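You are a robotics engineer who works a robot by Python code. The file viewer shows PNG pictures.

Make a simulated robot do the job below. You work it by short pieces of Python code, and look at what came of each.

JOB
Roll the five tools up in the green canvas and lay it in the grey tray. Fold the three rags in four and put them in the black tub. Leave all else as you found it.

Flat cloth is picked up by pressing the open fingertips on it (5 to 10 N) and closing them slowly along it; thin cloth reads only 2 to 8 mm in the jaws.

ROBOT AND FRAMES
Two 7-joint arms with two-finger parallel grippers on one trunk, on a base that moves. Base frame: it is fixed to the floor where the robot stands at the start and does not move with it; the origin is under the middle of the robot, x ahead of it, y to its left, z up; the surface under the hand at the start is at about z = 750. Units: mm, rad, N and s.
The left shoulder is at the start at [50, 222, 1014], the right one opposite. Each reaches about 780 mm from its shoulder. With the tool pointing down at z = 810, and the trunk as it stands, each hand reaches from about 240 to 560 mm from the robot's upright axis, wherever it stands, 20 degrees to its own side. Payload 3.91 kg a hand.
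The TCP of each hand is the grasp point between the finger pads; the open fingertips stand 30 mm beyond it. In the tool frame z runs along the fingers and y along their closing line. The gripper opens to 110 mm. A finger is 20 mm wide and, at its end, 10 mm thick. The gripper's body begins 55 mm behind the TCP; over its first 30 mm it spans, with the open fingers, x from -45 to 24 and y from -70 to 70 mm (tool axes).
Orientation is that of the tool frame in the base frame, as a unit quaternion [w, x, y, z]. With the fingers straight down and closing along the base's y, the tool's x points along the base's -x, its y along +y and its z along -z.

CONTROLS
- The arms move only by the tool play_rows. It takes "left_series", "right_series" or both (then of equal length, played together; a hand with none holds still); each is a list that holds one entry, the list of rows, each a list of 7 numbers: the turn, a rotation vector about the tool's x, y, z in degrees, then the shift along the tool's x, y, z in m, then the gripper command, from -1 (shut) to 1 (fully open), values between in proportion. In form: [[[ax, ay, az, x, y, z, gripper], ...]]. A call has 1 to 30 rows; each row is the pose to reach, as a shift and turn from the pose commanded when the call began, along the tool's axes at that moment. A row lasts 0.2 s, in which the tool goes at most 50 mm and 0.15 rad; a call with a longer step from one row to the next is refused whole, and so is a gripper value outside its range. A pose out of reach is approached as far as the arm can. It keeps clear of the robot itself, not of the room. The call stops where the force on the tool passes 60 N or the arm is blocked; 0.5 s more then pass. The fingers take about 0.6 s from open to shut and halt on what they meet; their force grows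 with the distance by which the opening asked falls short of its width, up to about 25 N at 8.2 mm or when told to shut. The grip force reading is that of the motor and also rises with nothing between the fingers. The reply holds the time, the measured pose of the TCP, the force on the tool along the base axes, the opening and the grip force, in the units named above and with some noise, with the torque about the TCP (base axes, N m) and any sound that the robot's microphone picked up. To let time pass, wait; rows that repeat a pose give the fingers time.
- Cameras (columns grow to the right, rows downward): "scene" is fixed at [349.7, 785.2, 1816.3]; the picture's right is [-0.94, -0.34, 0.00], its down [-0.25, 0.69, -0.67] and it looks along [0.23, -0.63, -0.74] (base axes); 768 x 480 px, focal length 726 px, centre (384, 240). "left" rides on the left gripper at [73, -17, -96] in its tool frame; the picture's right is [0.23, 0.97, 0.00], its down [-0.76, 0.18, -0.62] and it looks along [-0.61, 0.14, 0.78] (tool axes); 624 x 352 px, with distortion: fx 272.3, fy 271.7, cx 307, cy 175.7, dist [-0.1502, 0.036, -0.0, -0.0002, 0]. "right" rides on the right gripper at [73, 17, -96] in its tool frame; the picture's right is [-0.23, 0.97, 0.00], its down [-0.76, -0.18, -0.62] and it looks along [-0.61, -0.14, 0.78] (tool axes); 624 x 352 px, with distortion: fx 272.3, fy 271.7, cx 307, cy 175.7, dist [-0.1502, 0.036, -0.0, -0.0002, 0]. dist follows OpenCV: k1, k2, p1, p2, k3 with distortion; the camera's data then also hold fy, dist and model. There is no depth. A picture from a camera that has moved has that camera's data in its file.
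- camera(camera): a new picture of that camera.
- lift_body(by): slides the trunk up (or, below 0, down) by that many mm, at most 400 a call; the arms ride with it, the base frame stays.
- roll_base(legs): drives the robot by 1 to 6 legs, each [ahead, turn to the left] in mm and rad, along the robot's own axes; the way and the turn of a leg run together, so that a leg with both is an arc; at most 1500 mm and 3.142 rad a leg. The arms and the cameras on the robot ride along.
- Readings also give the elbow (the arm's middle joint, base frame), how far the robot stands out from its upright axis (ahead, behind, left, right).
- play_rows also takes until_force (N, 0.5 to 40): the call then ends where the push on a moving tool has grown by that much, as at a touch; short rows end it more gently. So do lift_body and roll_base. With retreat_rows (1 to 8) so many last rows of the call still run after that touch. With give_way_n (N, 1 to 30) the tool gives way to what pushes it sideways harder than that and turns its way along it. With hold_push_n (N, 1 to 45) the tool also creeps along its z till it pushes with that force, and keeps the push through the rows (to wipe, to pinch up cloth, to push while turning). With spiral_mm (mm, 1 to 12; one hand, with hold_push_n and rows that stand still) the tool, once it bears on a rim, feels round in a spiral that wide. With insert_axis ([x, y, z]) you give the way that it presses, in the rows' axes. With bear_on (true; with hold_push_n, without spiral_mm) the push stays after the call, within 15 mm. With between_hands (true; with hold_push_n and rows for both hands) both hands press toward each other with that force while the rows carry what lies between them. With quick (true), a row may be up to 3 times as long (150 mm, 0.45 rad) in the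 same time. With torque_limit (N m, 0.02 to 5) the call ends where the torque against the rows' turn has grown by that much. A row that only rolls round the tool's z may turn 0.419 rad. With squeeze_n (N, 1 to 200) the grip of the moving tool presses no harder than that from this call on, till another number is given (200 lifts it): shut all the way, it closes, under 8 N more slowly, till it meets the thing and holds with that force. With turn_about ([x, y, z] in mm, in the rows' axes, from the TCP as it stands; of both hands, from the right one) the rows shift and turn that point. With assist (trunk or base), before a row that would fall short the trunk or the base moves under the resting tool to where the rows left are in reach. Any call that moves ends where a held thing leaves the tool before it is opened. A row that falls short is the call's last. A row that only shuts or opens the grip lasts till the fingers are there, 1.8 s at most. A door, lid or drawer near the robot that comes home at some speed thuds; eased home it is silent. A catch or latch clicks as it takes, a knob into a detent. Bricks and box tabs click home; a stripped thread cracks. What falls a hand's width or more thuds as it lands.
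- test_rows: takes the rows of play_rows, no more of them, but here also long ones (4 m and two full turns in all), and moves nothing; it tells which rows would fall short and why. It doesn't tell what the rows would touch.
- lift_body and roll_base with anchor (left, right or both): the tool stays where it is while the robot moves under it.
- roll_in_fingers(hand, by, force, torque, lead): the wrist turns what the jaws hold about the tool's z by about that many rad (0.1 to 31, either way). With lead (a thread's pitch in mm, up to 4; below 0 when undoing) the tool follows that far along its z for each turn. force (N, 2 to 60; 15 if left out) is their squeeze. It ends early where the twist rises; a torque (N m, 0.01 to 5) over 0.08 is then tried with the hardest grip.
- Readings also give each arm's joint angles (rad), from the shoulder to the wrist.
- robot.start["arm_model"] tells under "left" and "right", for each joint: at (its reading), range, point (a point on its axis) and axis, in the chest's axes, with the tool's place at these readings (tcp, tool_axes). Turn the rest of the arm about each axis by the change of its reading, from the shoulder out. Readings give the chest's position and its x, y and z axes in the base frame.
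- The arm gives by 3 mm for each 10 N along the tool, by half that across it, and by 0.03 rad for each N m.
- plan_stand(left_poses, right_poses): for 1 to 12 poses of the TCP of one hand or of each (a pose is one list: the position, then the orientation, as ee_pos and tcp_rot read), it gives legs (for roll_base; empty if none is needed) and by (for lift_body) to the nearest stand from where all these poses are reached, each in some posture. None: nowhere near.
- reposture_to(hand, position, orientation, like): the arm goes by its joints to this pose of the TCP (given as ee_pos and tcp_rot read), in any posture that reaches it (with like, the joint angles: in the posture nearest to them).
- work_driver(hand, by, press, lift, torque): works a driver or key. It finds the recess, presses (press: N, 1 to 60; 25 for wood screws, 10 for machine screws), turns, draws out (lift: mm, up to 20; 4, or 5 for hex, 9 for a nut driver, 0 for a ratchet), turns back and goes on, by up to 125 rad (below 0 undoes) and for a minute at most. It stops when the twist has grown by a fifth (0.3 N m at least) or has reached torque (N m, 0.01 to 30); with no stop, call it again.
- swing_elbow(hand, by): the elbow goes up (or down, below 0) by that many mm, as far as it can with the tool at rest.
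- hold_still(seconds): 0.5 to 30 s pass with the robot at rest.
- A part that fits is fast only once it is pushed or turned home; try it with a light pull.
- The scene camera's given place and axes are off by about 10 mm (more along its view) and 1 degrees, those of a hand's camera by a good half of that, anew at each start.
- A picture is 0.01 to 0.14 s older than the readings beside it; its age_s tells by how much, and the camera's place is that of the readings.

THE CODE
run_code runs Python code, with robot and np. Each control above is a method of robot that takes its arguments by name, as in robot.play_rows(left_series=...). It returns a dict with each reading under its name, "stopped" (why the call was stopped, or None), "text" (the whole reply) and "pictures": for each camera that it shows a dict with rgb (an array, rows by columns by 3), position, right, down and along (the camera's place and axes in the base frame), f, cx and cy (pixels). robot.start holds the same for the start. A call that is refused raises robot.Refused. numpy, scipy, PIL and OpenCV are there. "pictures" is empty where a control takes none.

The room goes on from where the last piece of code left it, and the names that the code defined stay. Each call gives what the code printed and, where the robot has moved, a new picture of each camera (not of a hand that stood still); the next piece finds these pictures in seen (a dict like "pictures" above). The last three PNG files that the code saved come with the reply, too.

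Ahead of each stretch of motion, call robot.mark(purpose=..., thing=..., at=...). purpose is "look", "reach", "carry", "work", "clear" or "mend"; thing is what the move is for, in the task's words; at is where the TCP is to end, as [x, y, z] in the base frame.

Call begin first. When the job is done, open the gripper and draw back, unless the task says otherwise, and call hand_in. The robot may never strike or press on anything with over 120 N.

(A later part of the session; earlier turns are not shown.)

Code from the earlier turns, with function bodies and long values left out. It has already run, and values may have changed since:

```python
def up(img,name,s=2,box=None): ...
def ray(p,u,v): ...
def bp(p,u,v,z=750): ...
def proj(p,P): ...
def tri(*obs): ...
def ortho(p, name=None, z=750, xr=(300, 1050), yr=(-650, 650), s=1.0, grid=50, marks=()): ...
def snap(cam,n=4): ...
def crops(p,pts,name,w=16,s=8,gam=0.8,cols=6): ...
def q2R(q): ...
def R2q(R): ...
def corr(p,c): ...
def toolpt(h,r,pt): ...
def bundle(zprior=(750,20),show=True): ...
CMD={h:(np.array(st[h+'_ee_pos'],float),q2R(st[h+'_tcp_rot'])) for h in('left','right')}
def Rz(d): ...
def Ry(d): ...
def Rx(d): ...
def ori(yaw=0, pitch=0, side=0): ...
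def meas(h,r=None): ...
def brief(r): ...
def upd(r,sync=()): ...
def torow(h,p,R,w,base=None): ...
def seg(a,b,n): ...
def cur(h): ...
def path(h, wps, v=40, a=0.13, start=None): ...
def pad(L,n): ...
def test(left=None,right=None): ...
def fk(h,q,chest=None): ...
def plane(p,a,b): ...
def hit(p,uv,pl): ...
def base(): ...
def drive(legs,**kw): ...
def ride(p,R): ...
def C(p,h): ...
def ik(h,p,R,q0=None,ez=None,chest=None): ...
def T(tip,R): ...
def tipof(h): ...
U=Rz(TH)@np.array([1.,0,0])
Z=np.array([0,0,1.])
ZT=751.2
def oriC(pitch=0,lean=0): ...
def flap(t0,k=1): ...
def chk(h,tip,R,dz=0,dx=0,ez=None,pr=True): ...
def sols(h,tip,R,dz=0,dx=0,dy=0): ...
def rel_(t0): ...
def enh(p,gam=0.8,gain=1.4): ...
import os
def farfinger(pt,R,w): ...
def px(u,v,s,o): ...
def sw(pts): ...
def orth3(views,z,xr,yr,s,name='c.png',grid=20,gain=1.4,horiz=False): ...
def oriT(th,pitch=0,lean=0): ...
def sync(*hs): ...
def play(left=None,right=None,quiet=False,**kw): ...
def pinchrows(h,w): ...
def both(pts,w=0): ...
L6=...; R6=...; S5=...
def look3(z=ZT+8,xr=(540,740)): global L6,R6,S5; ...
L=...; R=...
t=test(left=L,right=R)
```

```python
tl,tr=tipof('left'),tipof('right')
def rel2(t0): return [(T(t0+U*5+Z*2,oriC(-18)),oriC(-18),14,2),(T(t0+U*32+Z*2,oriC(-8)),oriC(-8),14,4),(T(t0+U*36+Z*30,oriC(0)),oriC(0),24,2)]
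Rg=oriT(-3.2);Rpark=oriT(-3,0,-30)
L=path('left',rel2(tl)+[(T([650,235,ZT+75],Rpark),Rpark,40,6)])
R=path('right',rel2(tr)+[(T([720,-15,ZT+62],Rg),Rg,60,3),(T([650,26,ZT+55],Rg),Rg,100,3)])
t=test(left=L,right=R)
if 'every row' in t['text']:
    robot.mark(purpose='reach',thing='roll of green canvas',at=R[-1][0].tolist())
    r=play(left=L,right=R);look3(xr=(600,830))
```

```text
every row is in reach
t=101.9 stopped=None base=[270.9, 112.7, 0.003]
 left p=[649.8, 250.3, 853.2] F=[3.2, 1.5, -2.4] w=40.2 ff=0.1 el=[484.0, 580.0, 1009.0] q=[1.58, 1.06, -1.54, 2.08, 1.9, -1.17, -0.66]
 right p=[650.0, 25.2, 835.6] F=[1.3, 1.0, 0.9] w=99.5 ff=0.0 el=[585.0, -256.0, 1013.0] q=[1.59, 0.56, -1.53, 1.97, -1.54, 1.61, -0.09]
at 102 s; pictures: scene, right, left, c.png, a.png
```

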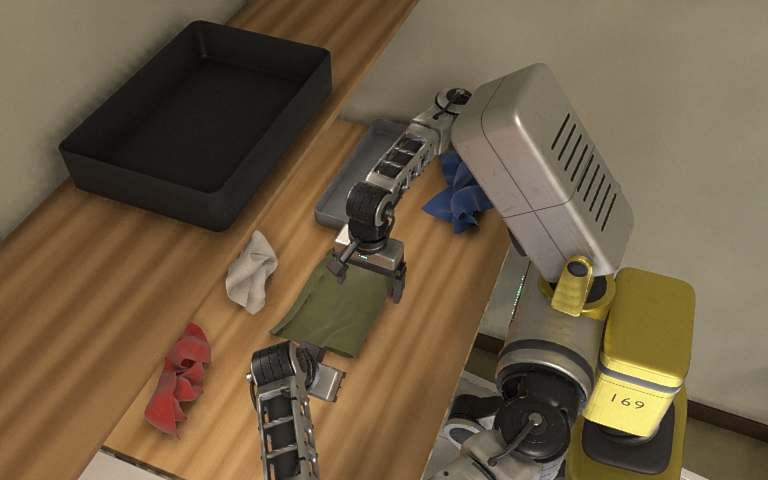

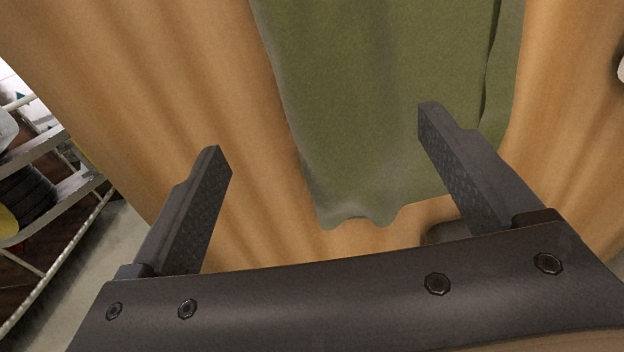

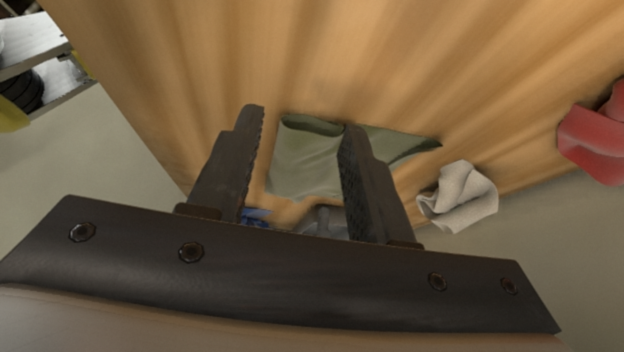

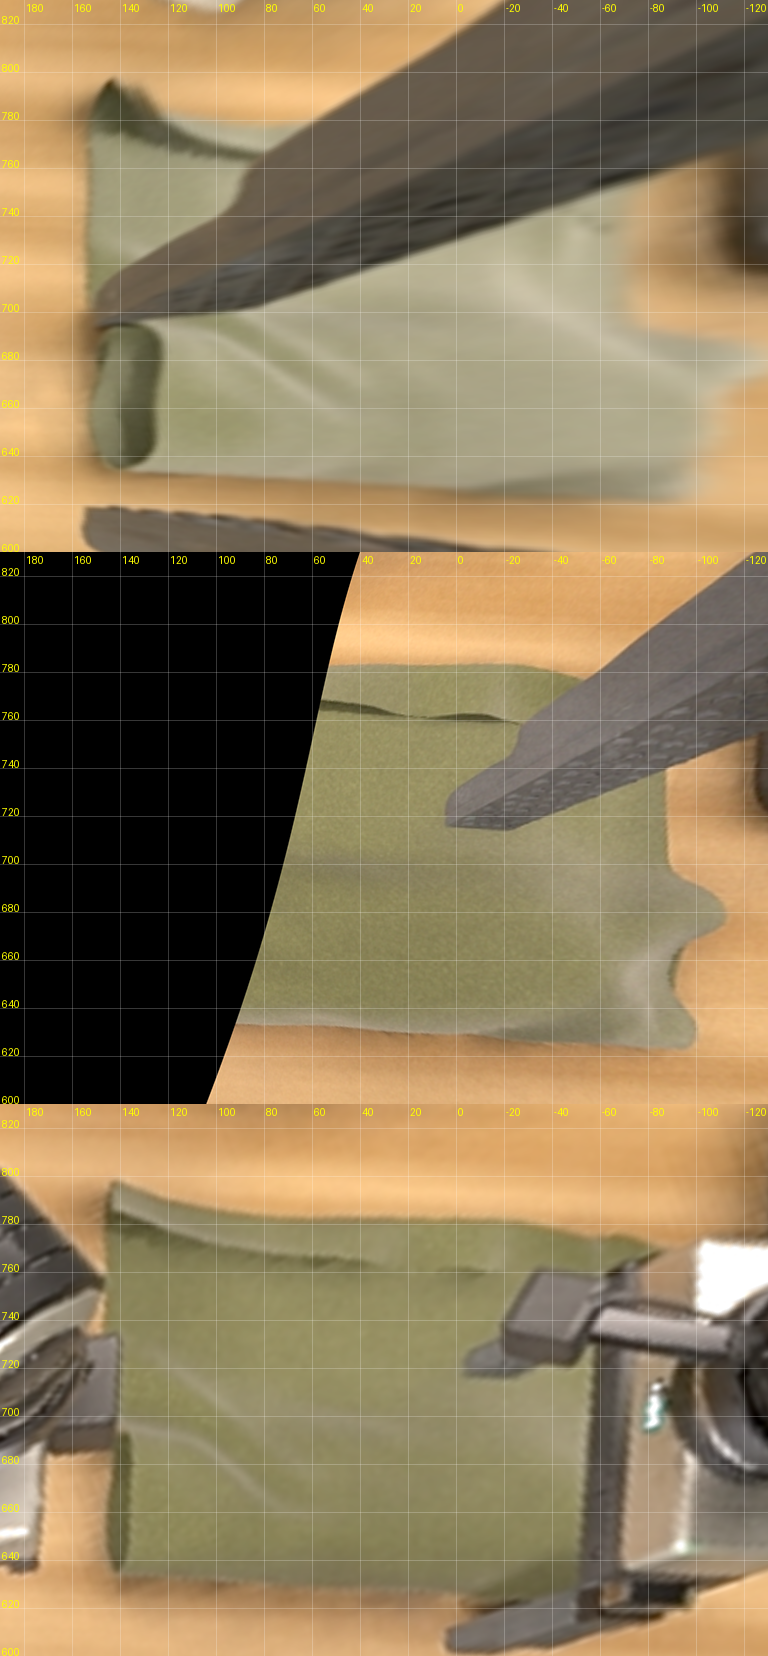

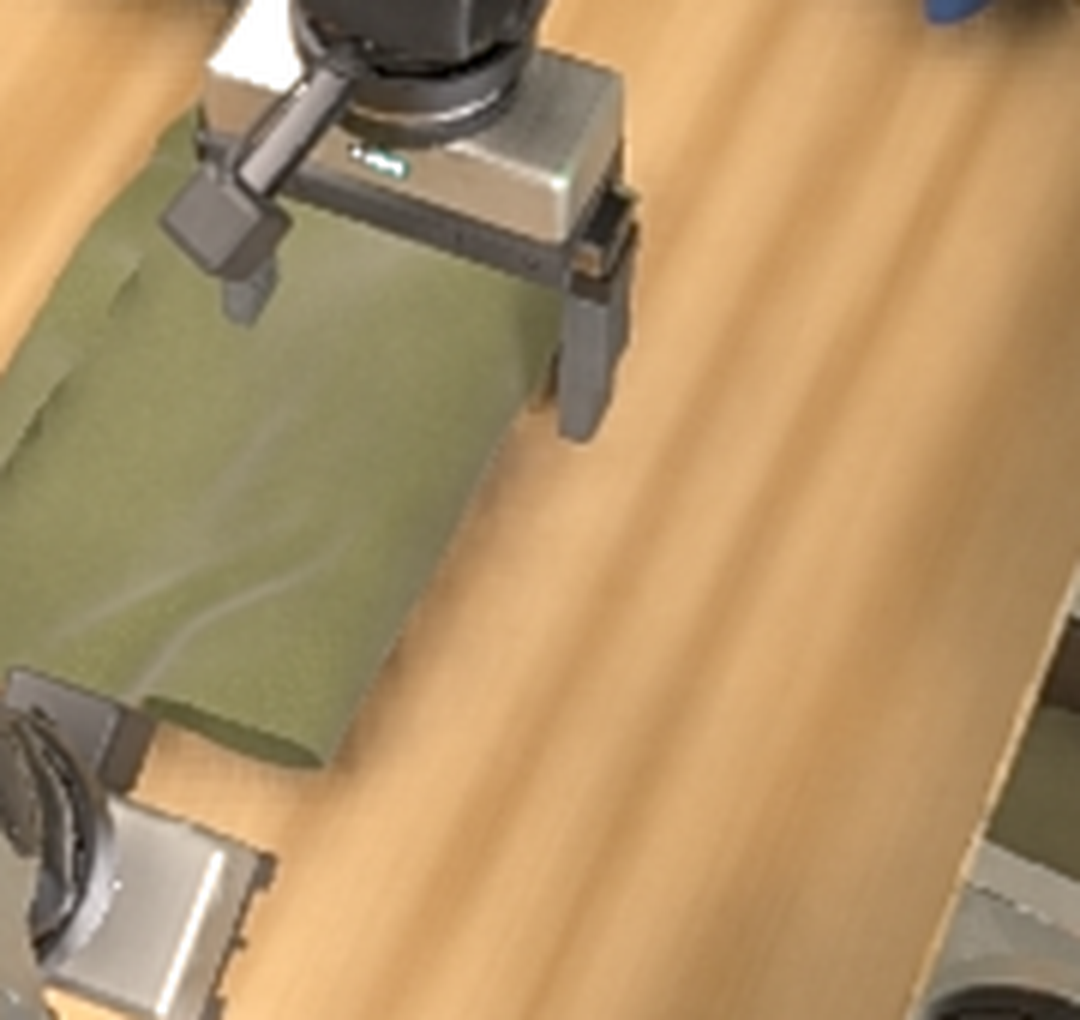

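```python
robot.mark(purpose='reach',thing='roll of green canvas',at=T([657,26,ZT+4],Rg).tolist())
r=play(right=path('right',[(T([657,26,ZT+25],Rg),Rg,100),(T([657,26,ZT+4],Rg),Rg,100,3)]),quiet=True)
p=CMD['right'][0]
r=play(right=path('right',[(p+[-2,0,0],None,40,8),(None,None,0)]))
look3(xr=(600,830));up(enh(L6)['rgb'],'b.png',4,(220,60,480,250))
```

```text
t=106.7 stopped=None base=[270.9, 112.7, 0.003]
 left p=[650.1, 250.3, 853.1] F=[2.1, 0.4, -1.3] w=40.2 ff=0.1 el=[485.0, 579.0, 1011.0] q=[1.58, 1.06, -1.55, 2.07, 1.89, -1.17, -0.66]
 right p=[655.1, 26.0, 784.7] F=[0.0, 0.2, 0.1] w=27.2 ff=25.3 el=[585.0, -253.0, 990.0] q=[1.5, 0.55, -1.61, 1.94, -1.66, 1.52, -0.12]
at 107 s; pictures: scene, right, c.png, a.png, b.png
```

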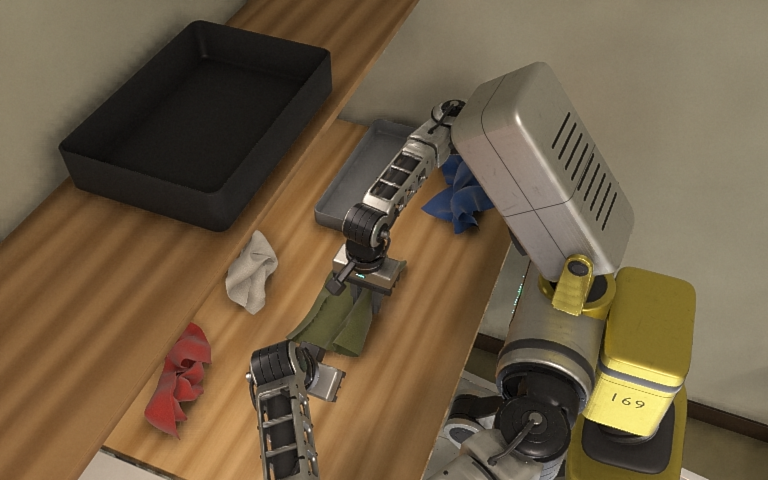

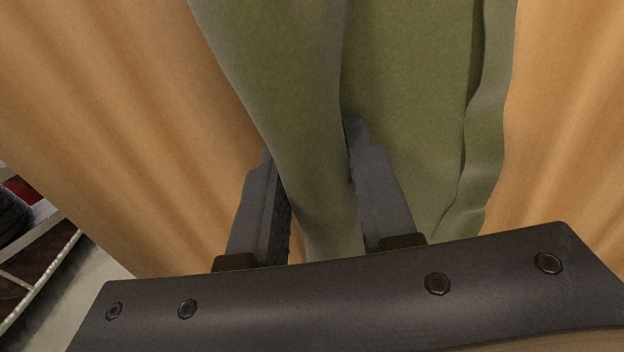

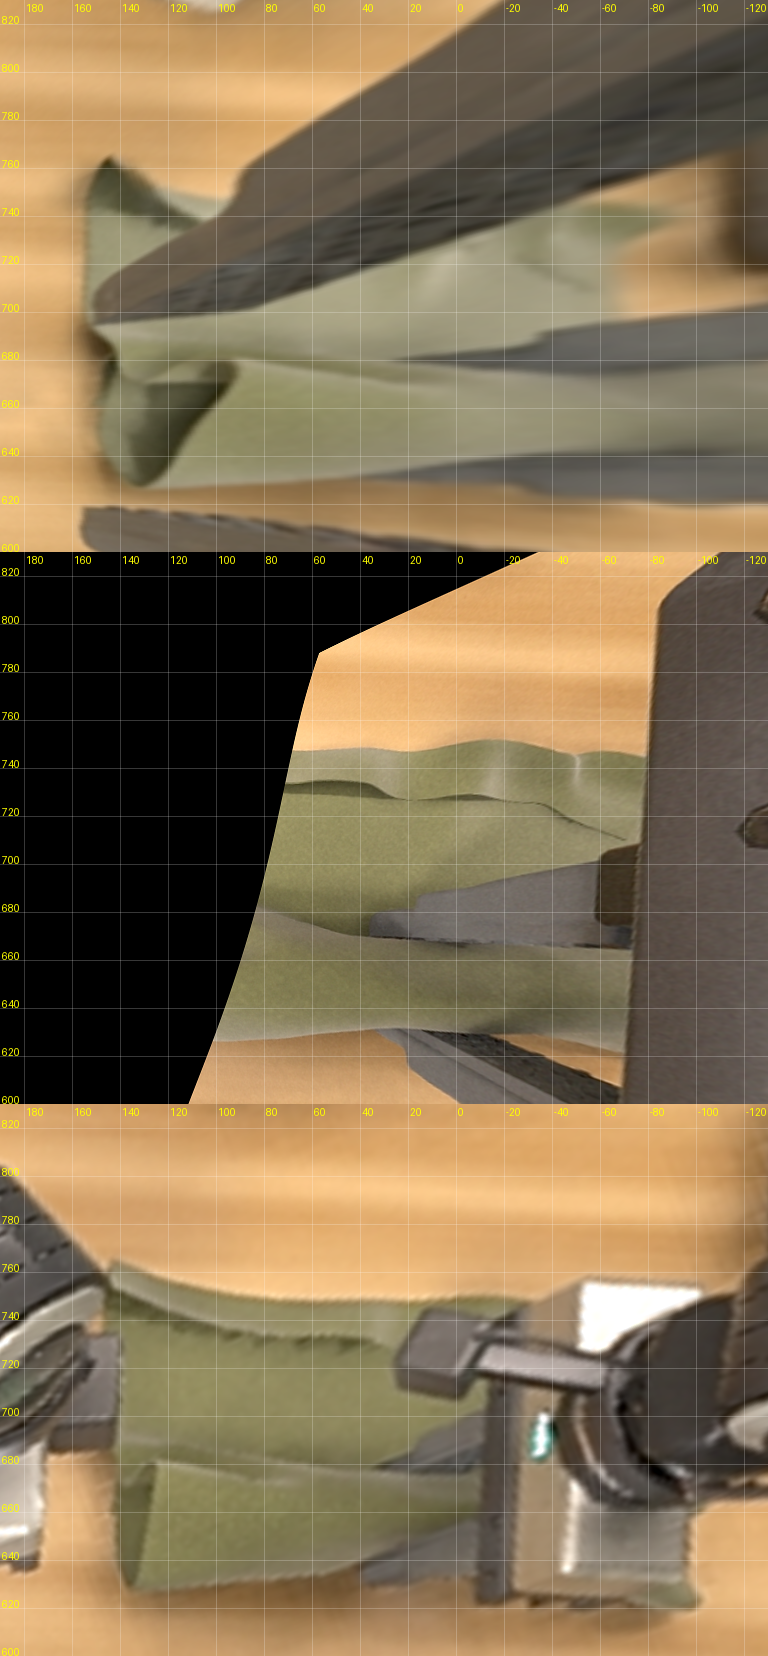

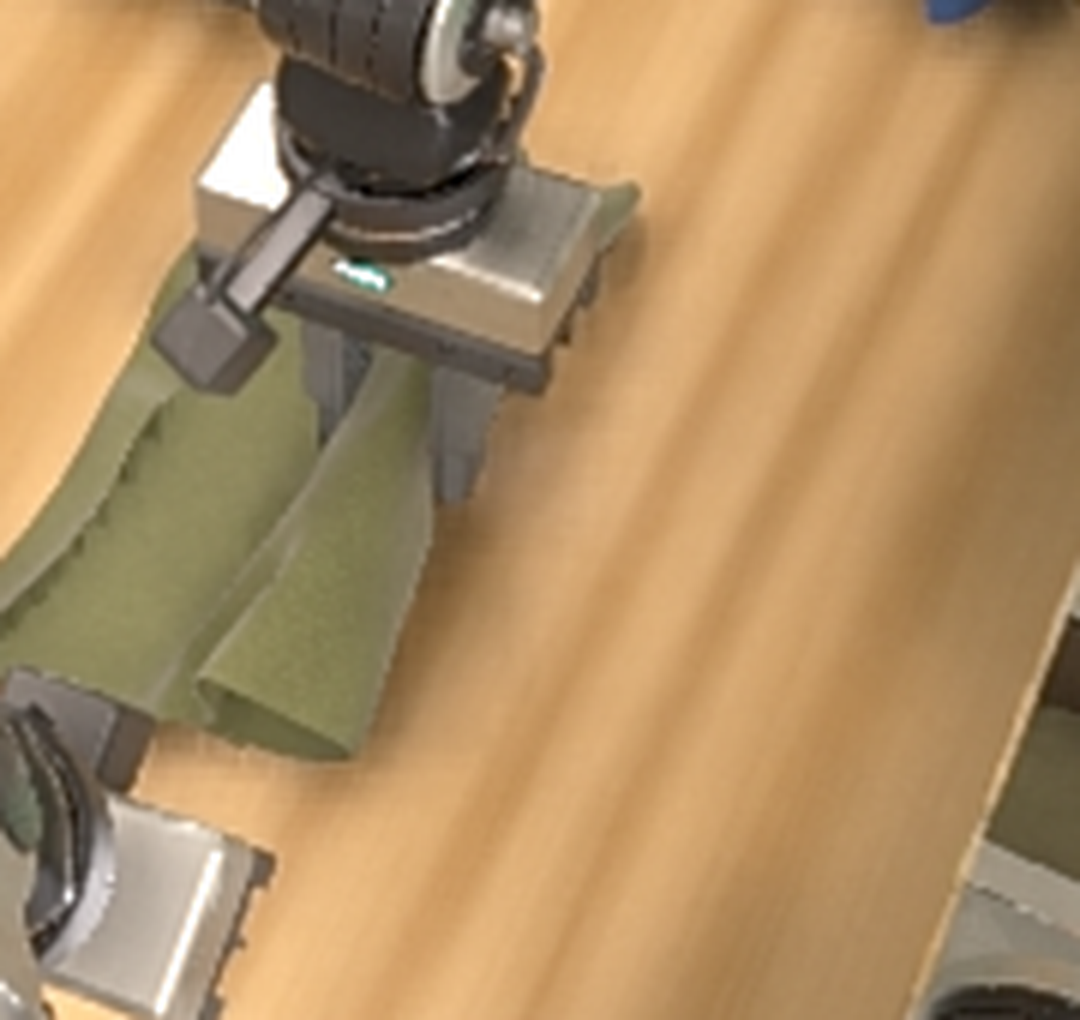

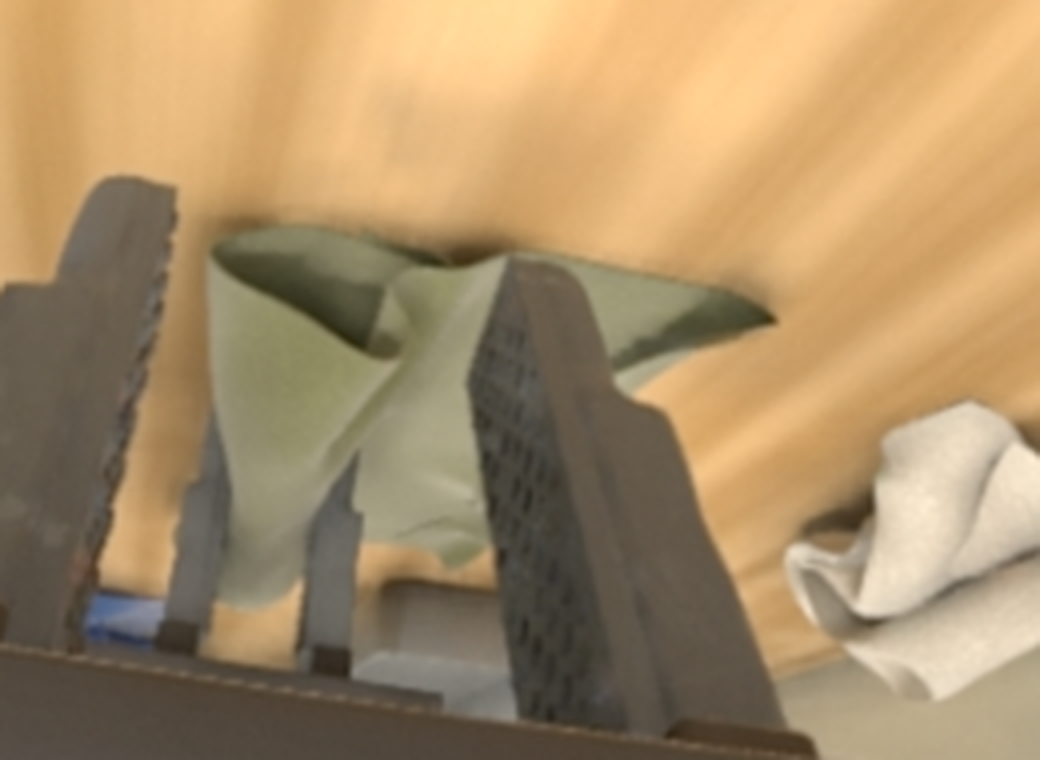

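```python
def g(x,dz,p,n=1,y=None,w=0):
    R=oriT(-3.2,p);yy=26-(x-655)*0.056 if y is None else y
    return (T([x,yy,ZT+dz],R),R,w,n)
R=path('right',[g(648,25,6,3),g(612,98,15,5)])
t=test(right=R)
if 'every row' in t['text']:
    robot.mark(purpose='work',thing='green canvas: pass its tail under the roll',at=R[-1][0].tolist())
    r=play(right=R);look3(xr=(560,760));up(enh(L6)['rgb'],'b.png',4,(150,60,450,250));os.remove('c.png')
```

```text
every row is in reach
t=108.8 stopped=None base=[270.9, 112.7, 0.003]
 left p=[650.0, 250.3, 853.1] F=[2.2, 0.4, -1.3] w=40.2 ff=0.1 el=[485.0, 579.0, 1011.0] q=[1.58, 1.06, -1.55, 2.07, 1.89, -1.17, -0.66]
 right p=[604.0, 28.1, 877.1] F=[1.9, 1.6, -0.9] w=15.2 ff=25.4 el=[582.0, -256.0, 1044.0] q=[1.7, 0.56, -1.48, 2.29, -1.65, 1.67, 0.2]
at 110 s; pictures: scene, right, a.png, b.png
```

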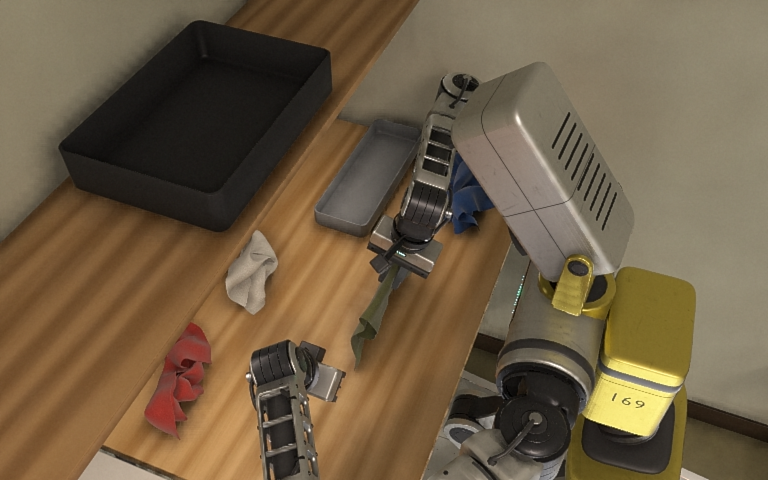

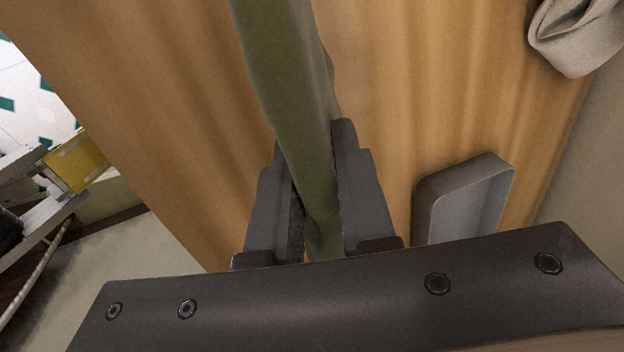

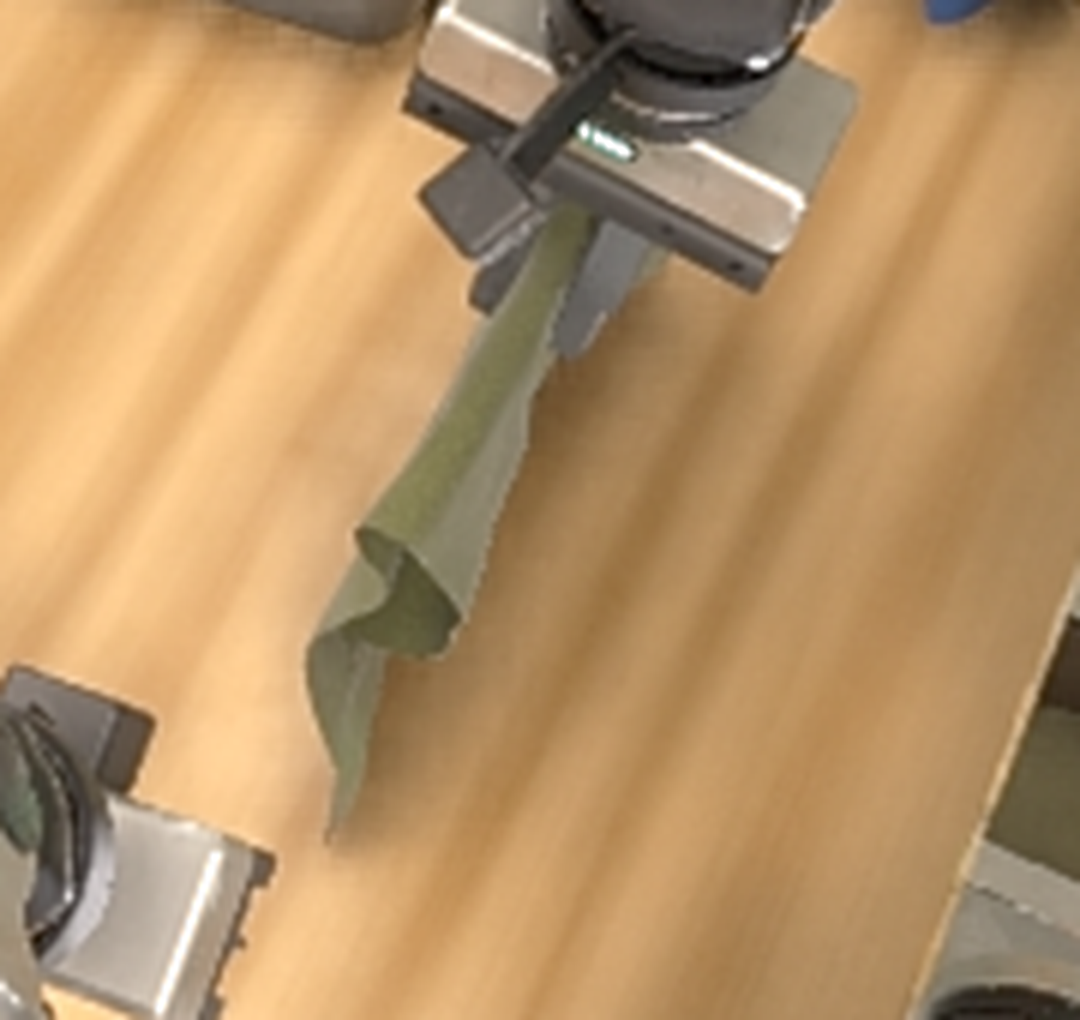

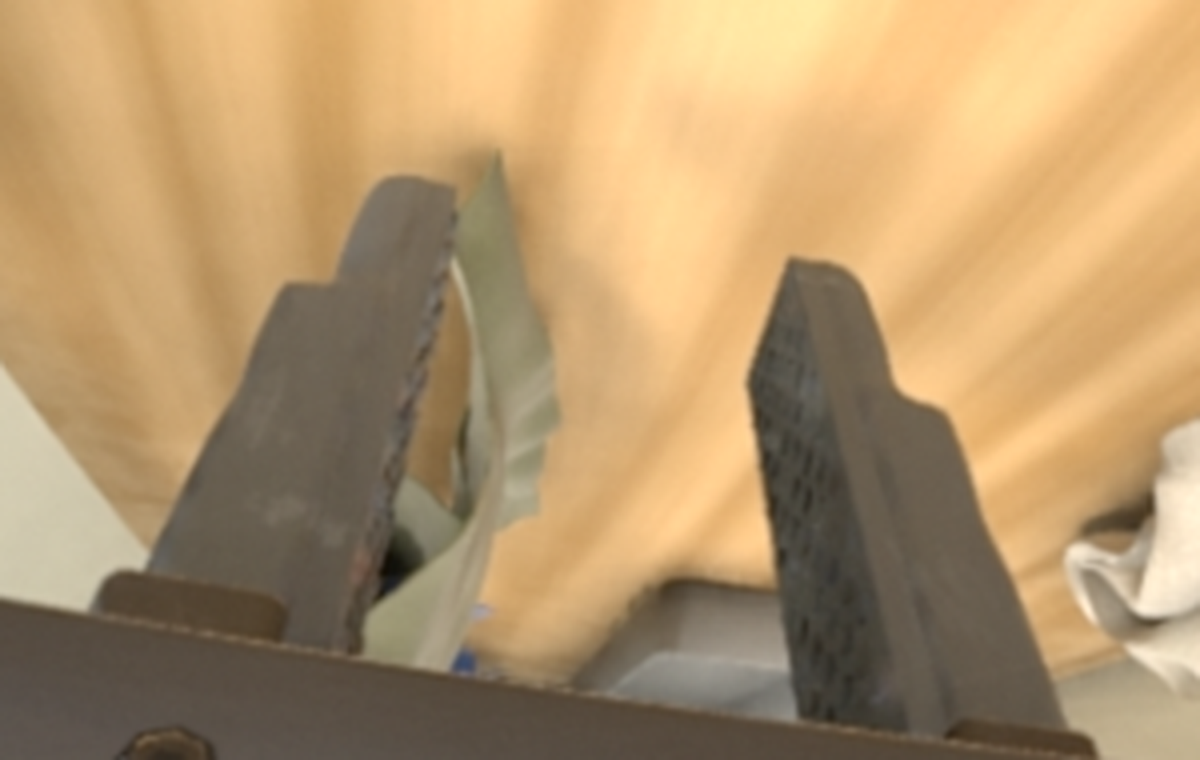

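```python
R=path('right',[g(650,93,24,3),g(688,70,34,3),g(712,45,43,3),g(722,28,48,3)])
t=test(right=R)
if 'every row' in t['text']:
    robot.mark(purpose='work',thing='green canvas: roll the bundle onto its tail',at=R[-1][0].tolist())
    r=play(right=R);look3(xr=(600,800));up(enh(L6)['rgb'],'b.png',4,(220,60,520,250));os.remove('c.png')
```

```text
every row is in reach
t=112.6 stopped=None base=[270.9, 112.7, 0.003]
 left p=[650.1, 250.4, 853.1] F=[2.2, 0.4, -1.3] w=40.2 ff=0.0 el=[485.0, 579.0, 1011.0] q=[1.58, 1.06, -1.55, 2.07, 1.89, -1.17, -0.66]
 right p=[700.3, 24.0, 798.7] F=[0.4, 2.7, 0.5] w=15.2 ff=24.7 el=[589.0, -246.0, 997.0] q=[1.55, 0.52, -1.88, 2.24, -2.6, 1.58, 0.32]
at 113 s; pictures: scene, right, a.png, b.png
```

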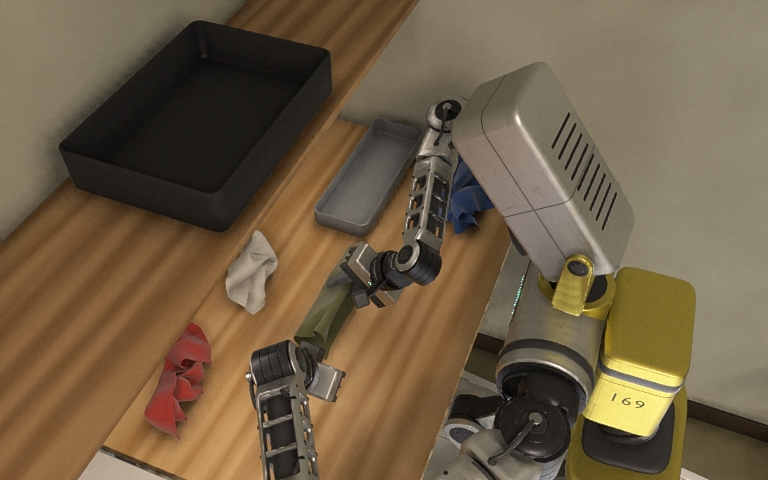

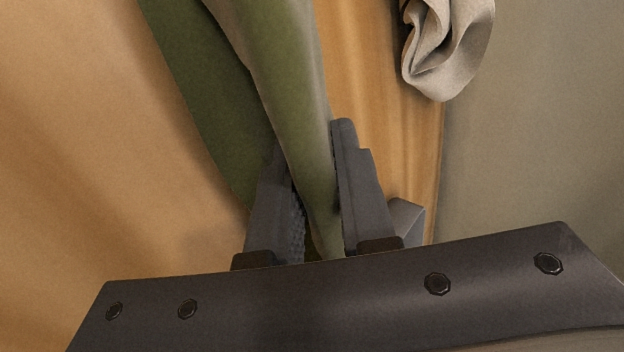

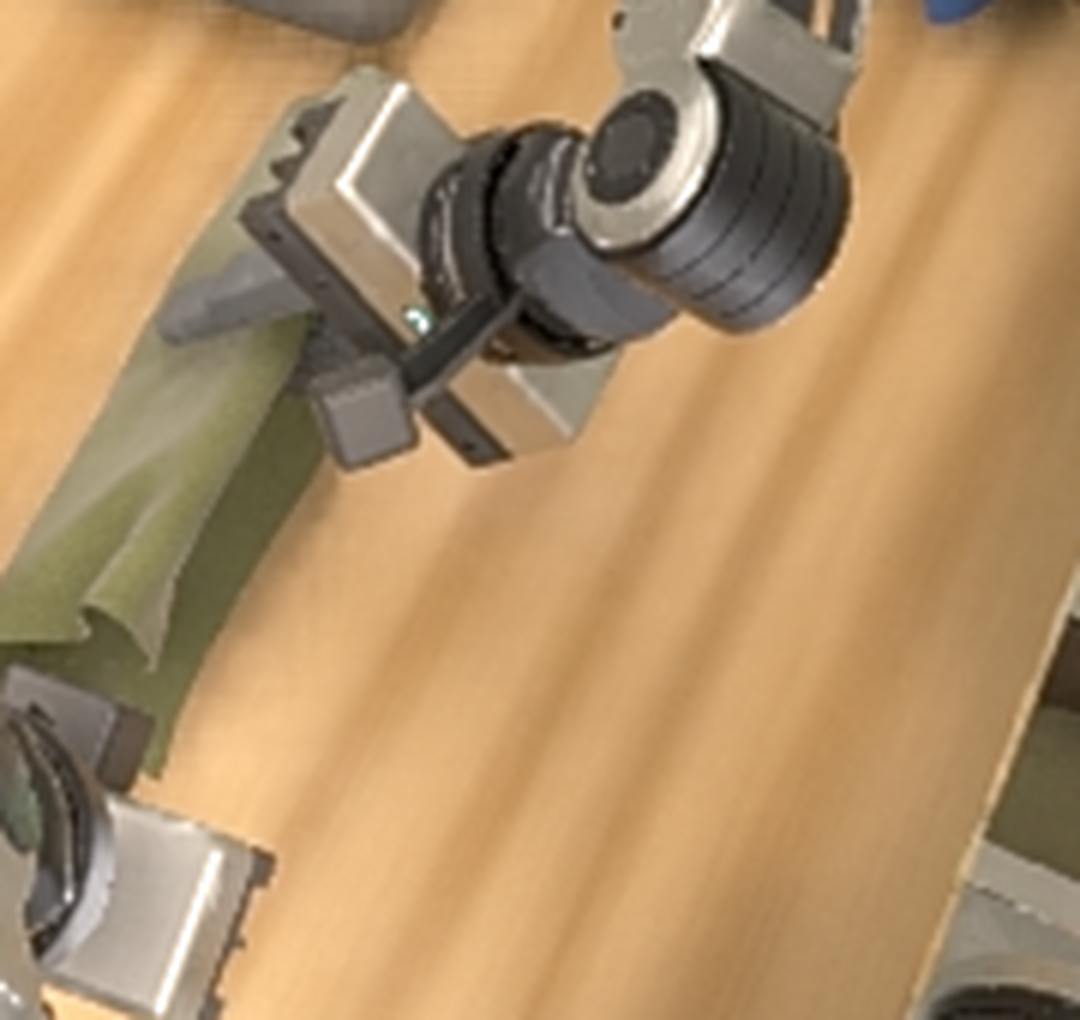

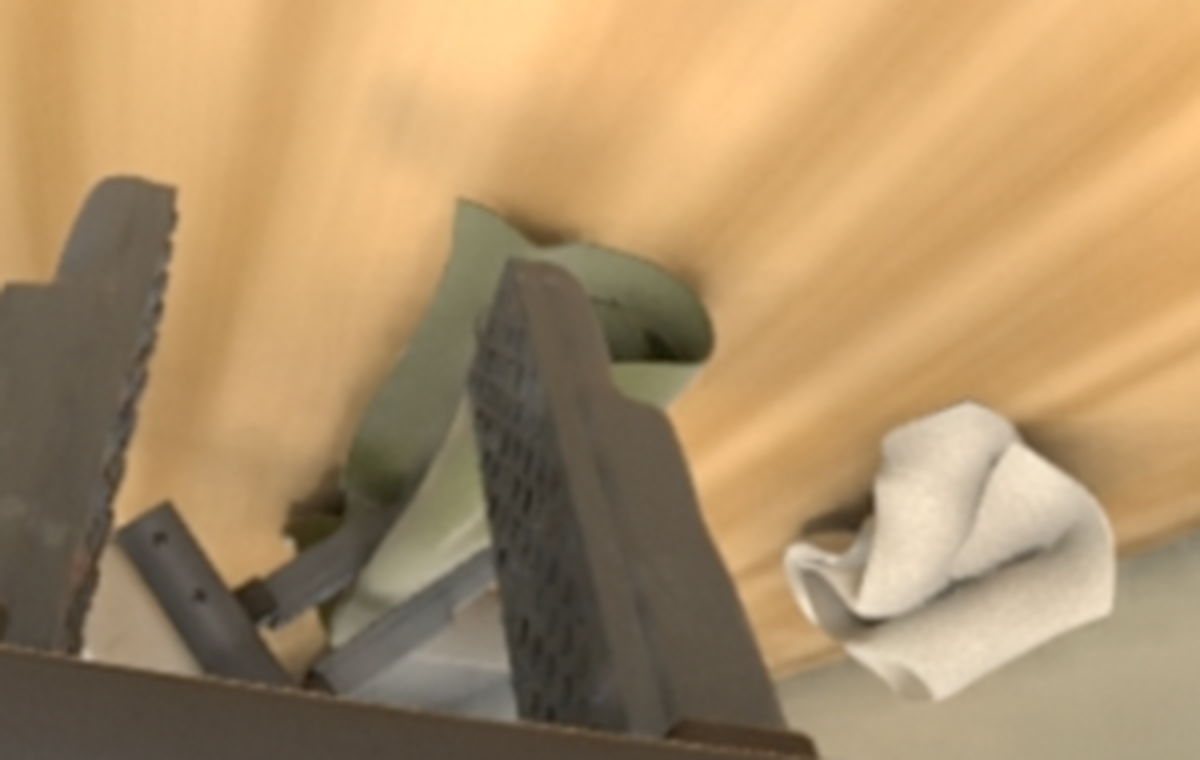

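```python
R=path('right',[g(720,20,48,2)]);r=play(right=R,quiet=True)
R=path('right',[g(714,26,48,2,w=30),g(700,31,46,3,w=44),g(672,36,42,3,w=50),g(668,60,28,2,w=70),g(705,62,0,4,w=100)])
t=test(right=R)
if 'every row' in t['text']:
    robot.mark(purpose='work',thing='green canvas: let the roll down on its tail',at=R[-1][0].tolist())
    r=play(right=R);look3(xr=(600,800));up(enh(L6)['rgb'],'b.png',4,(220,60,520,250))
```

```text
every row is in reach
t=116.9 stopped=None base=[270.9, 112.7, 0.003]
 left p=[650.0, 250.3, 853.2] F=[1.7, 0.0, -1.5] w=40.2 ff=0.0 el=[485.0, 579.0, 1011.0] q=[1.56, 1.06, -1.54, 2.07, 1.88, -1.17, -0.66]
 right p=[705.5, 23.0, 842.5] F=[0.3, 0.8, 1.7] w=100.0 ff=0.1 el=[591.0, -242.0, 1018.0] q=[1.59, 0.51, -1.53, 1.74, -1.54, 1.62, -0.29]
at 117 s; pictures: scene, right, c.png, a.png, b.png
```

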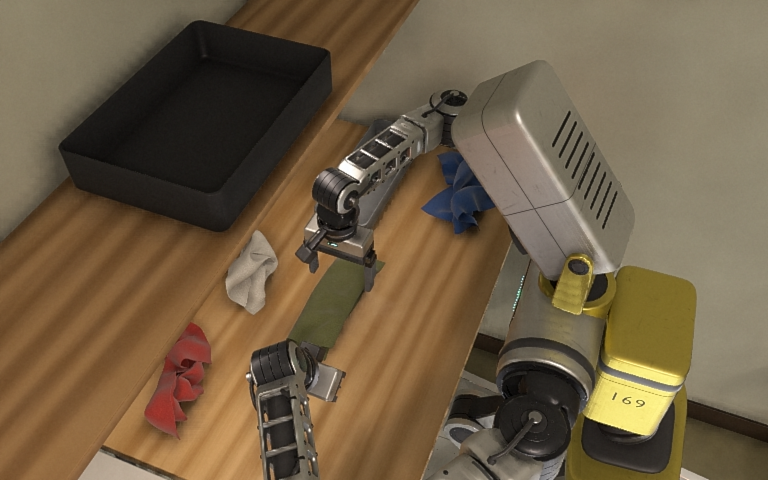

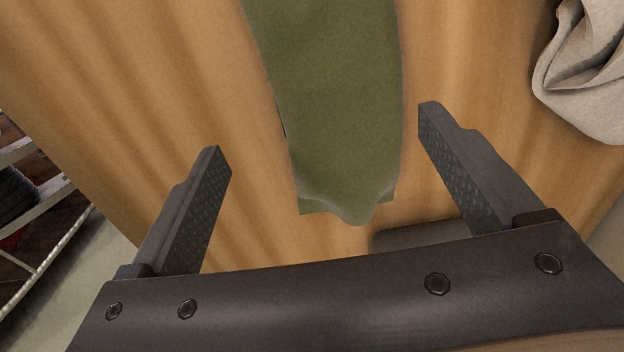

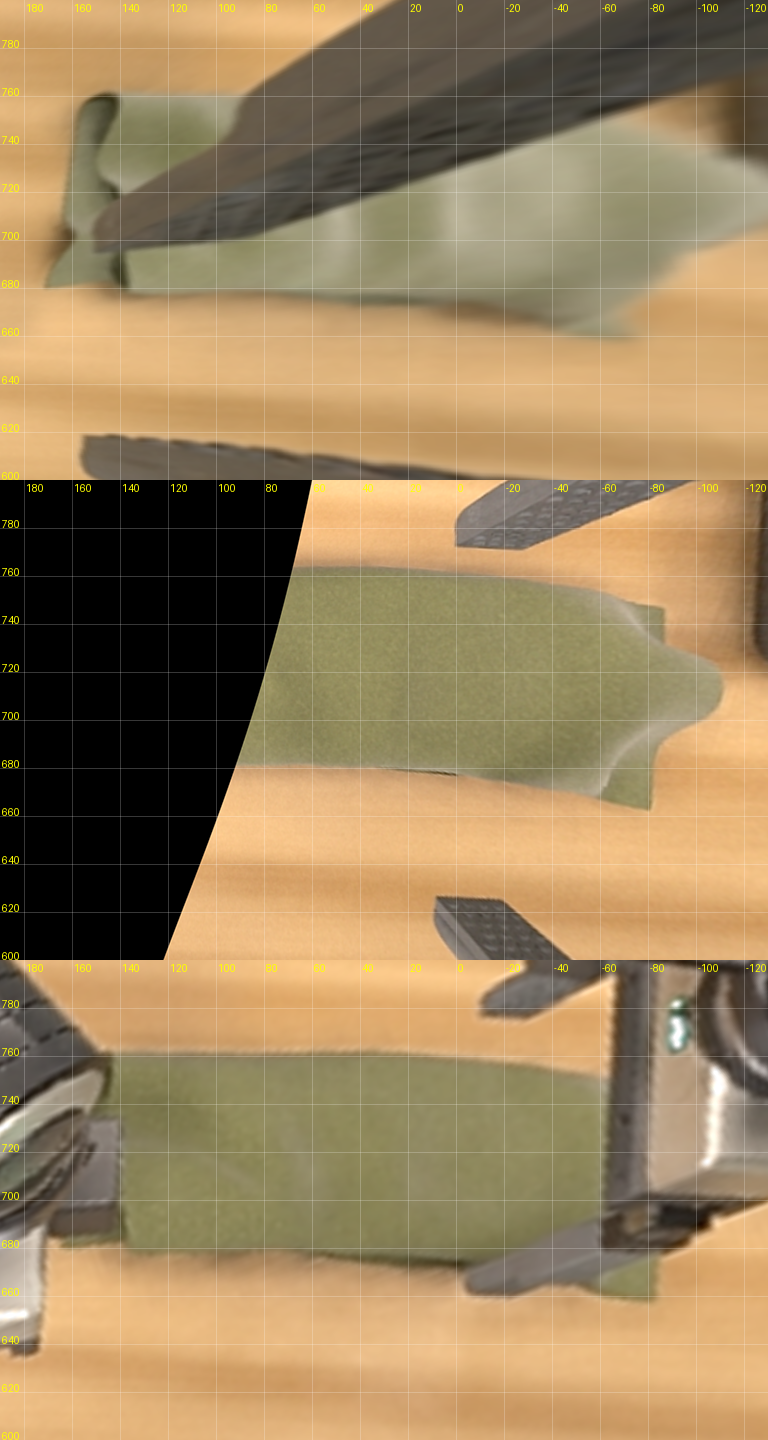

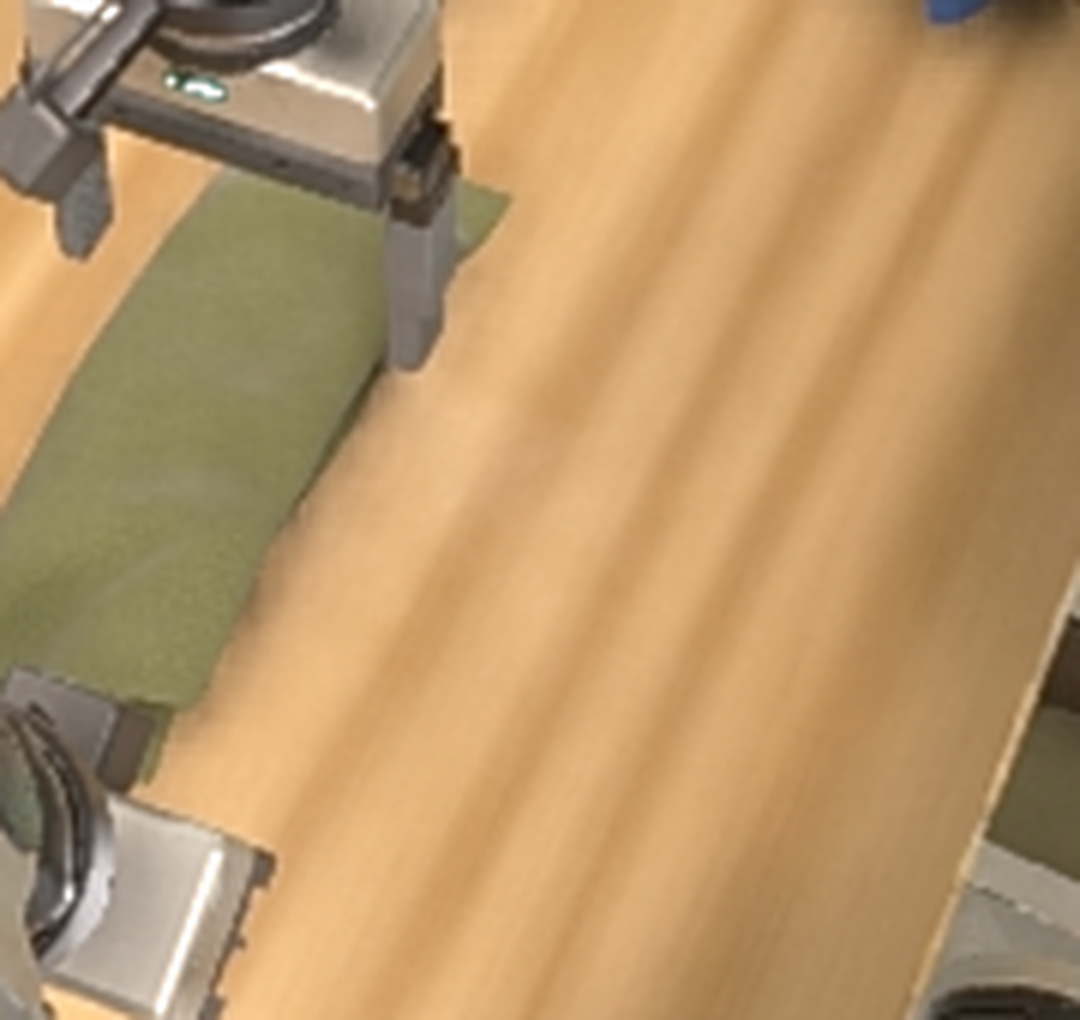

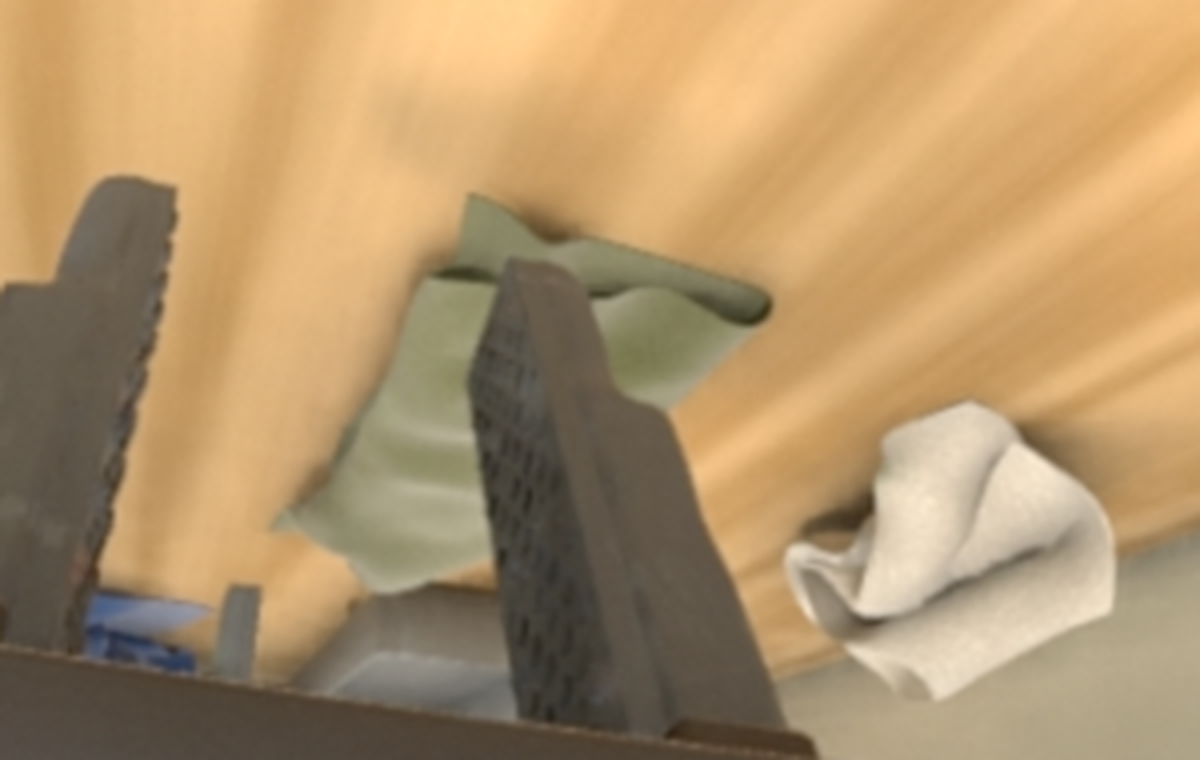

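```python
Rg=oriT(-4)
L=path('left',[(T([702,158,ZT+32],Rg),Rg,32,6)]);R=path('right',[(T([690,-50,ZT+55],Rg),Rg,40,3),(T([678,-72,ZT+36],Rg),Rg,26,3)])
t=test(left=L,right=R)
if 'every row' in t['text']:
    robot.mark(purpose='mend',thing='slack roll of green canvas: its outer corners',at=L[-1][0].tolist())
    r=play(left=L,right=R)
    R7=snap('right',4);L7=snap('left',4);S5=snap('scene',4)
    orth3([C(L7,'left'),C(R7,'right'),C(S5,'scene')],ZT+1,(630,790),(-130,190),3,name='c.png')
    up(enh(L7)['rgb'],'a.png',5,(220,20,440,250));up(enh(R7)['rgb'],'b.png',5,(220,0,440,220))
```

```text
every row is in reach
t=118.8 stopped=None base=[270.9, 112.7, 0.003]
 left p=[701.9, 158.3, 814.1] F=[-0.4, 2.9, -2.1] w=31.2 ff=0.0 el=[602.0, 426.0, 1040.0] q=[1.69, 0.4, -1.74, 1.7, 1.66, -1.44, -0.35]
 right p=[678.2, -72.4, 816.6] F=[-0.1, 1.3, 0.9] w=25.5 ff=0.1 el=[535.0, -324.0, 1007.1] q=[1.56, 0.84, -1.57, 1.96, -1.58, 1.57, -0.38]
at 119 s; pictures: scene, right, left, c.png, a.png, b.png
```

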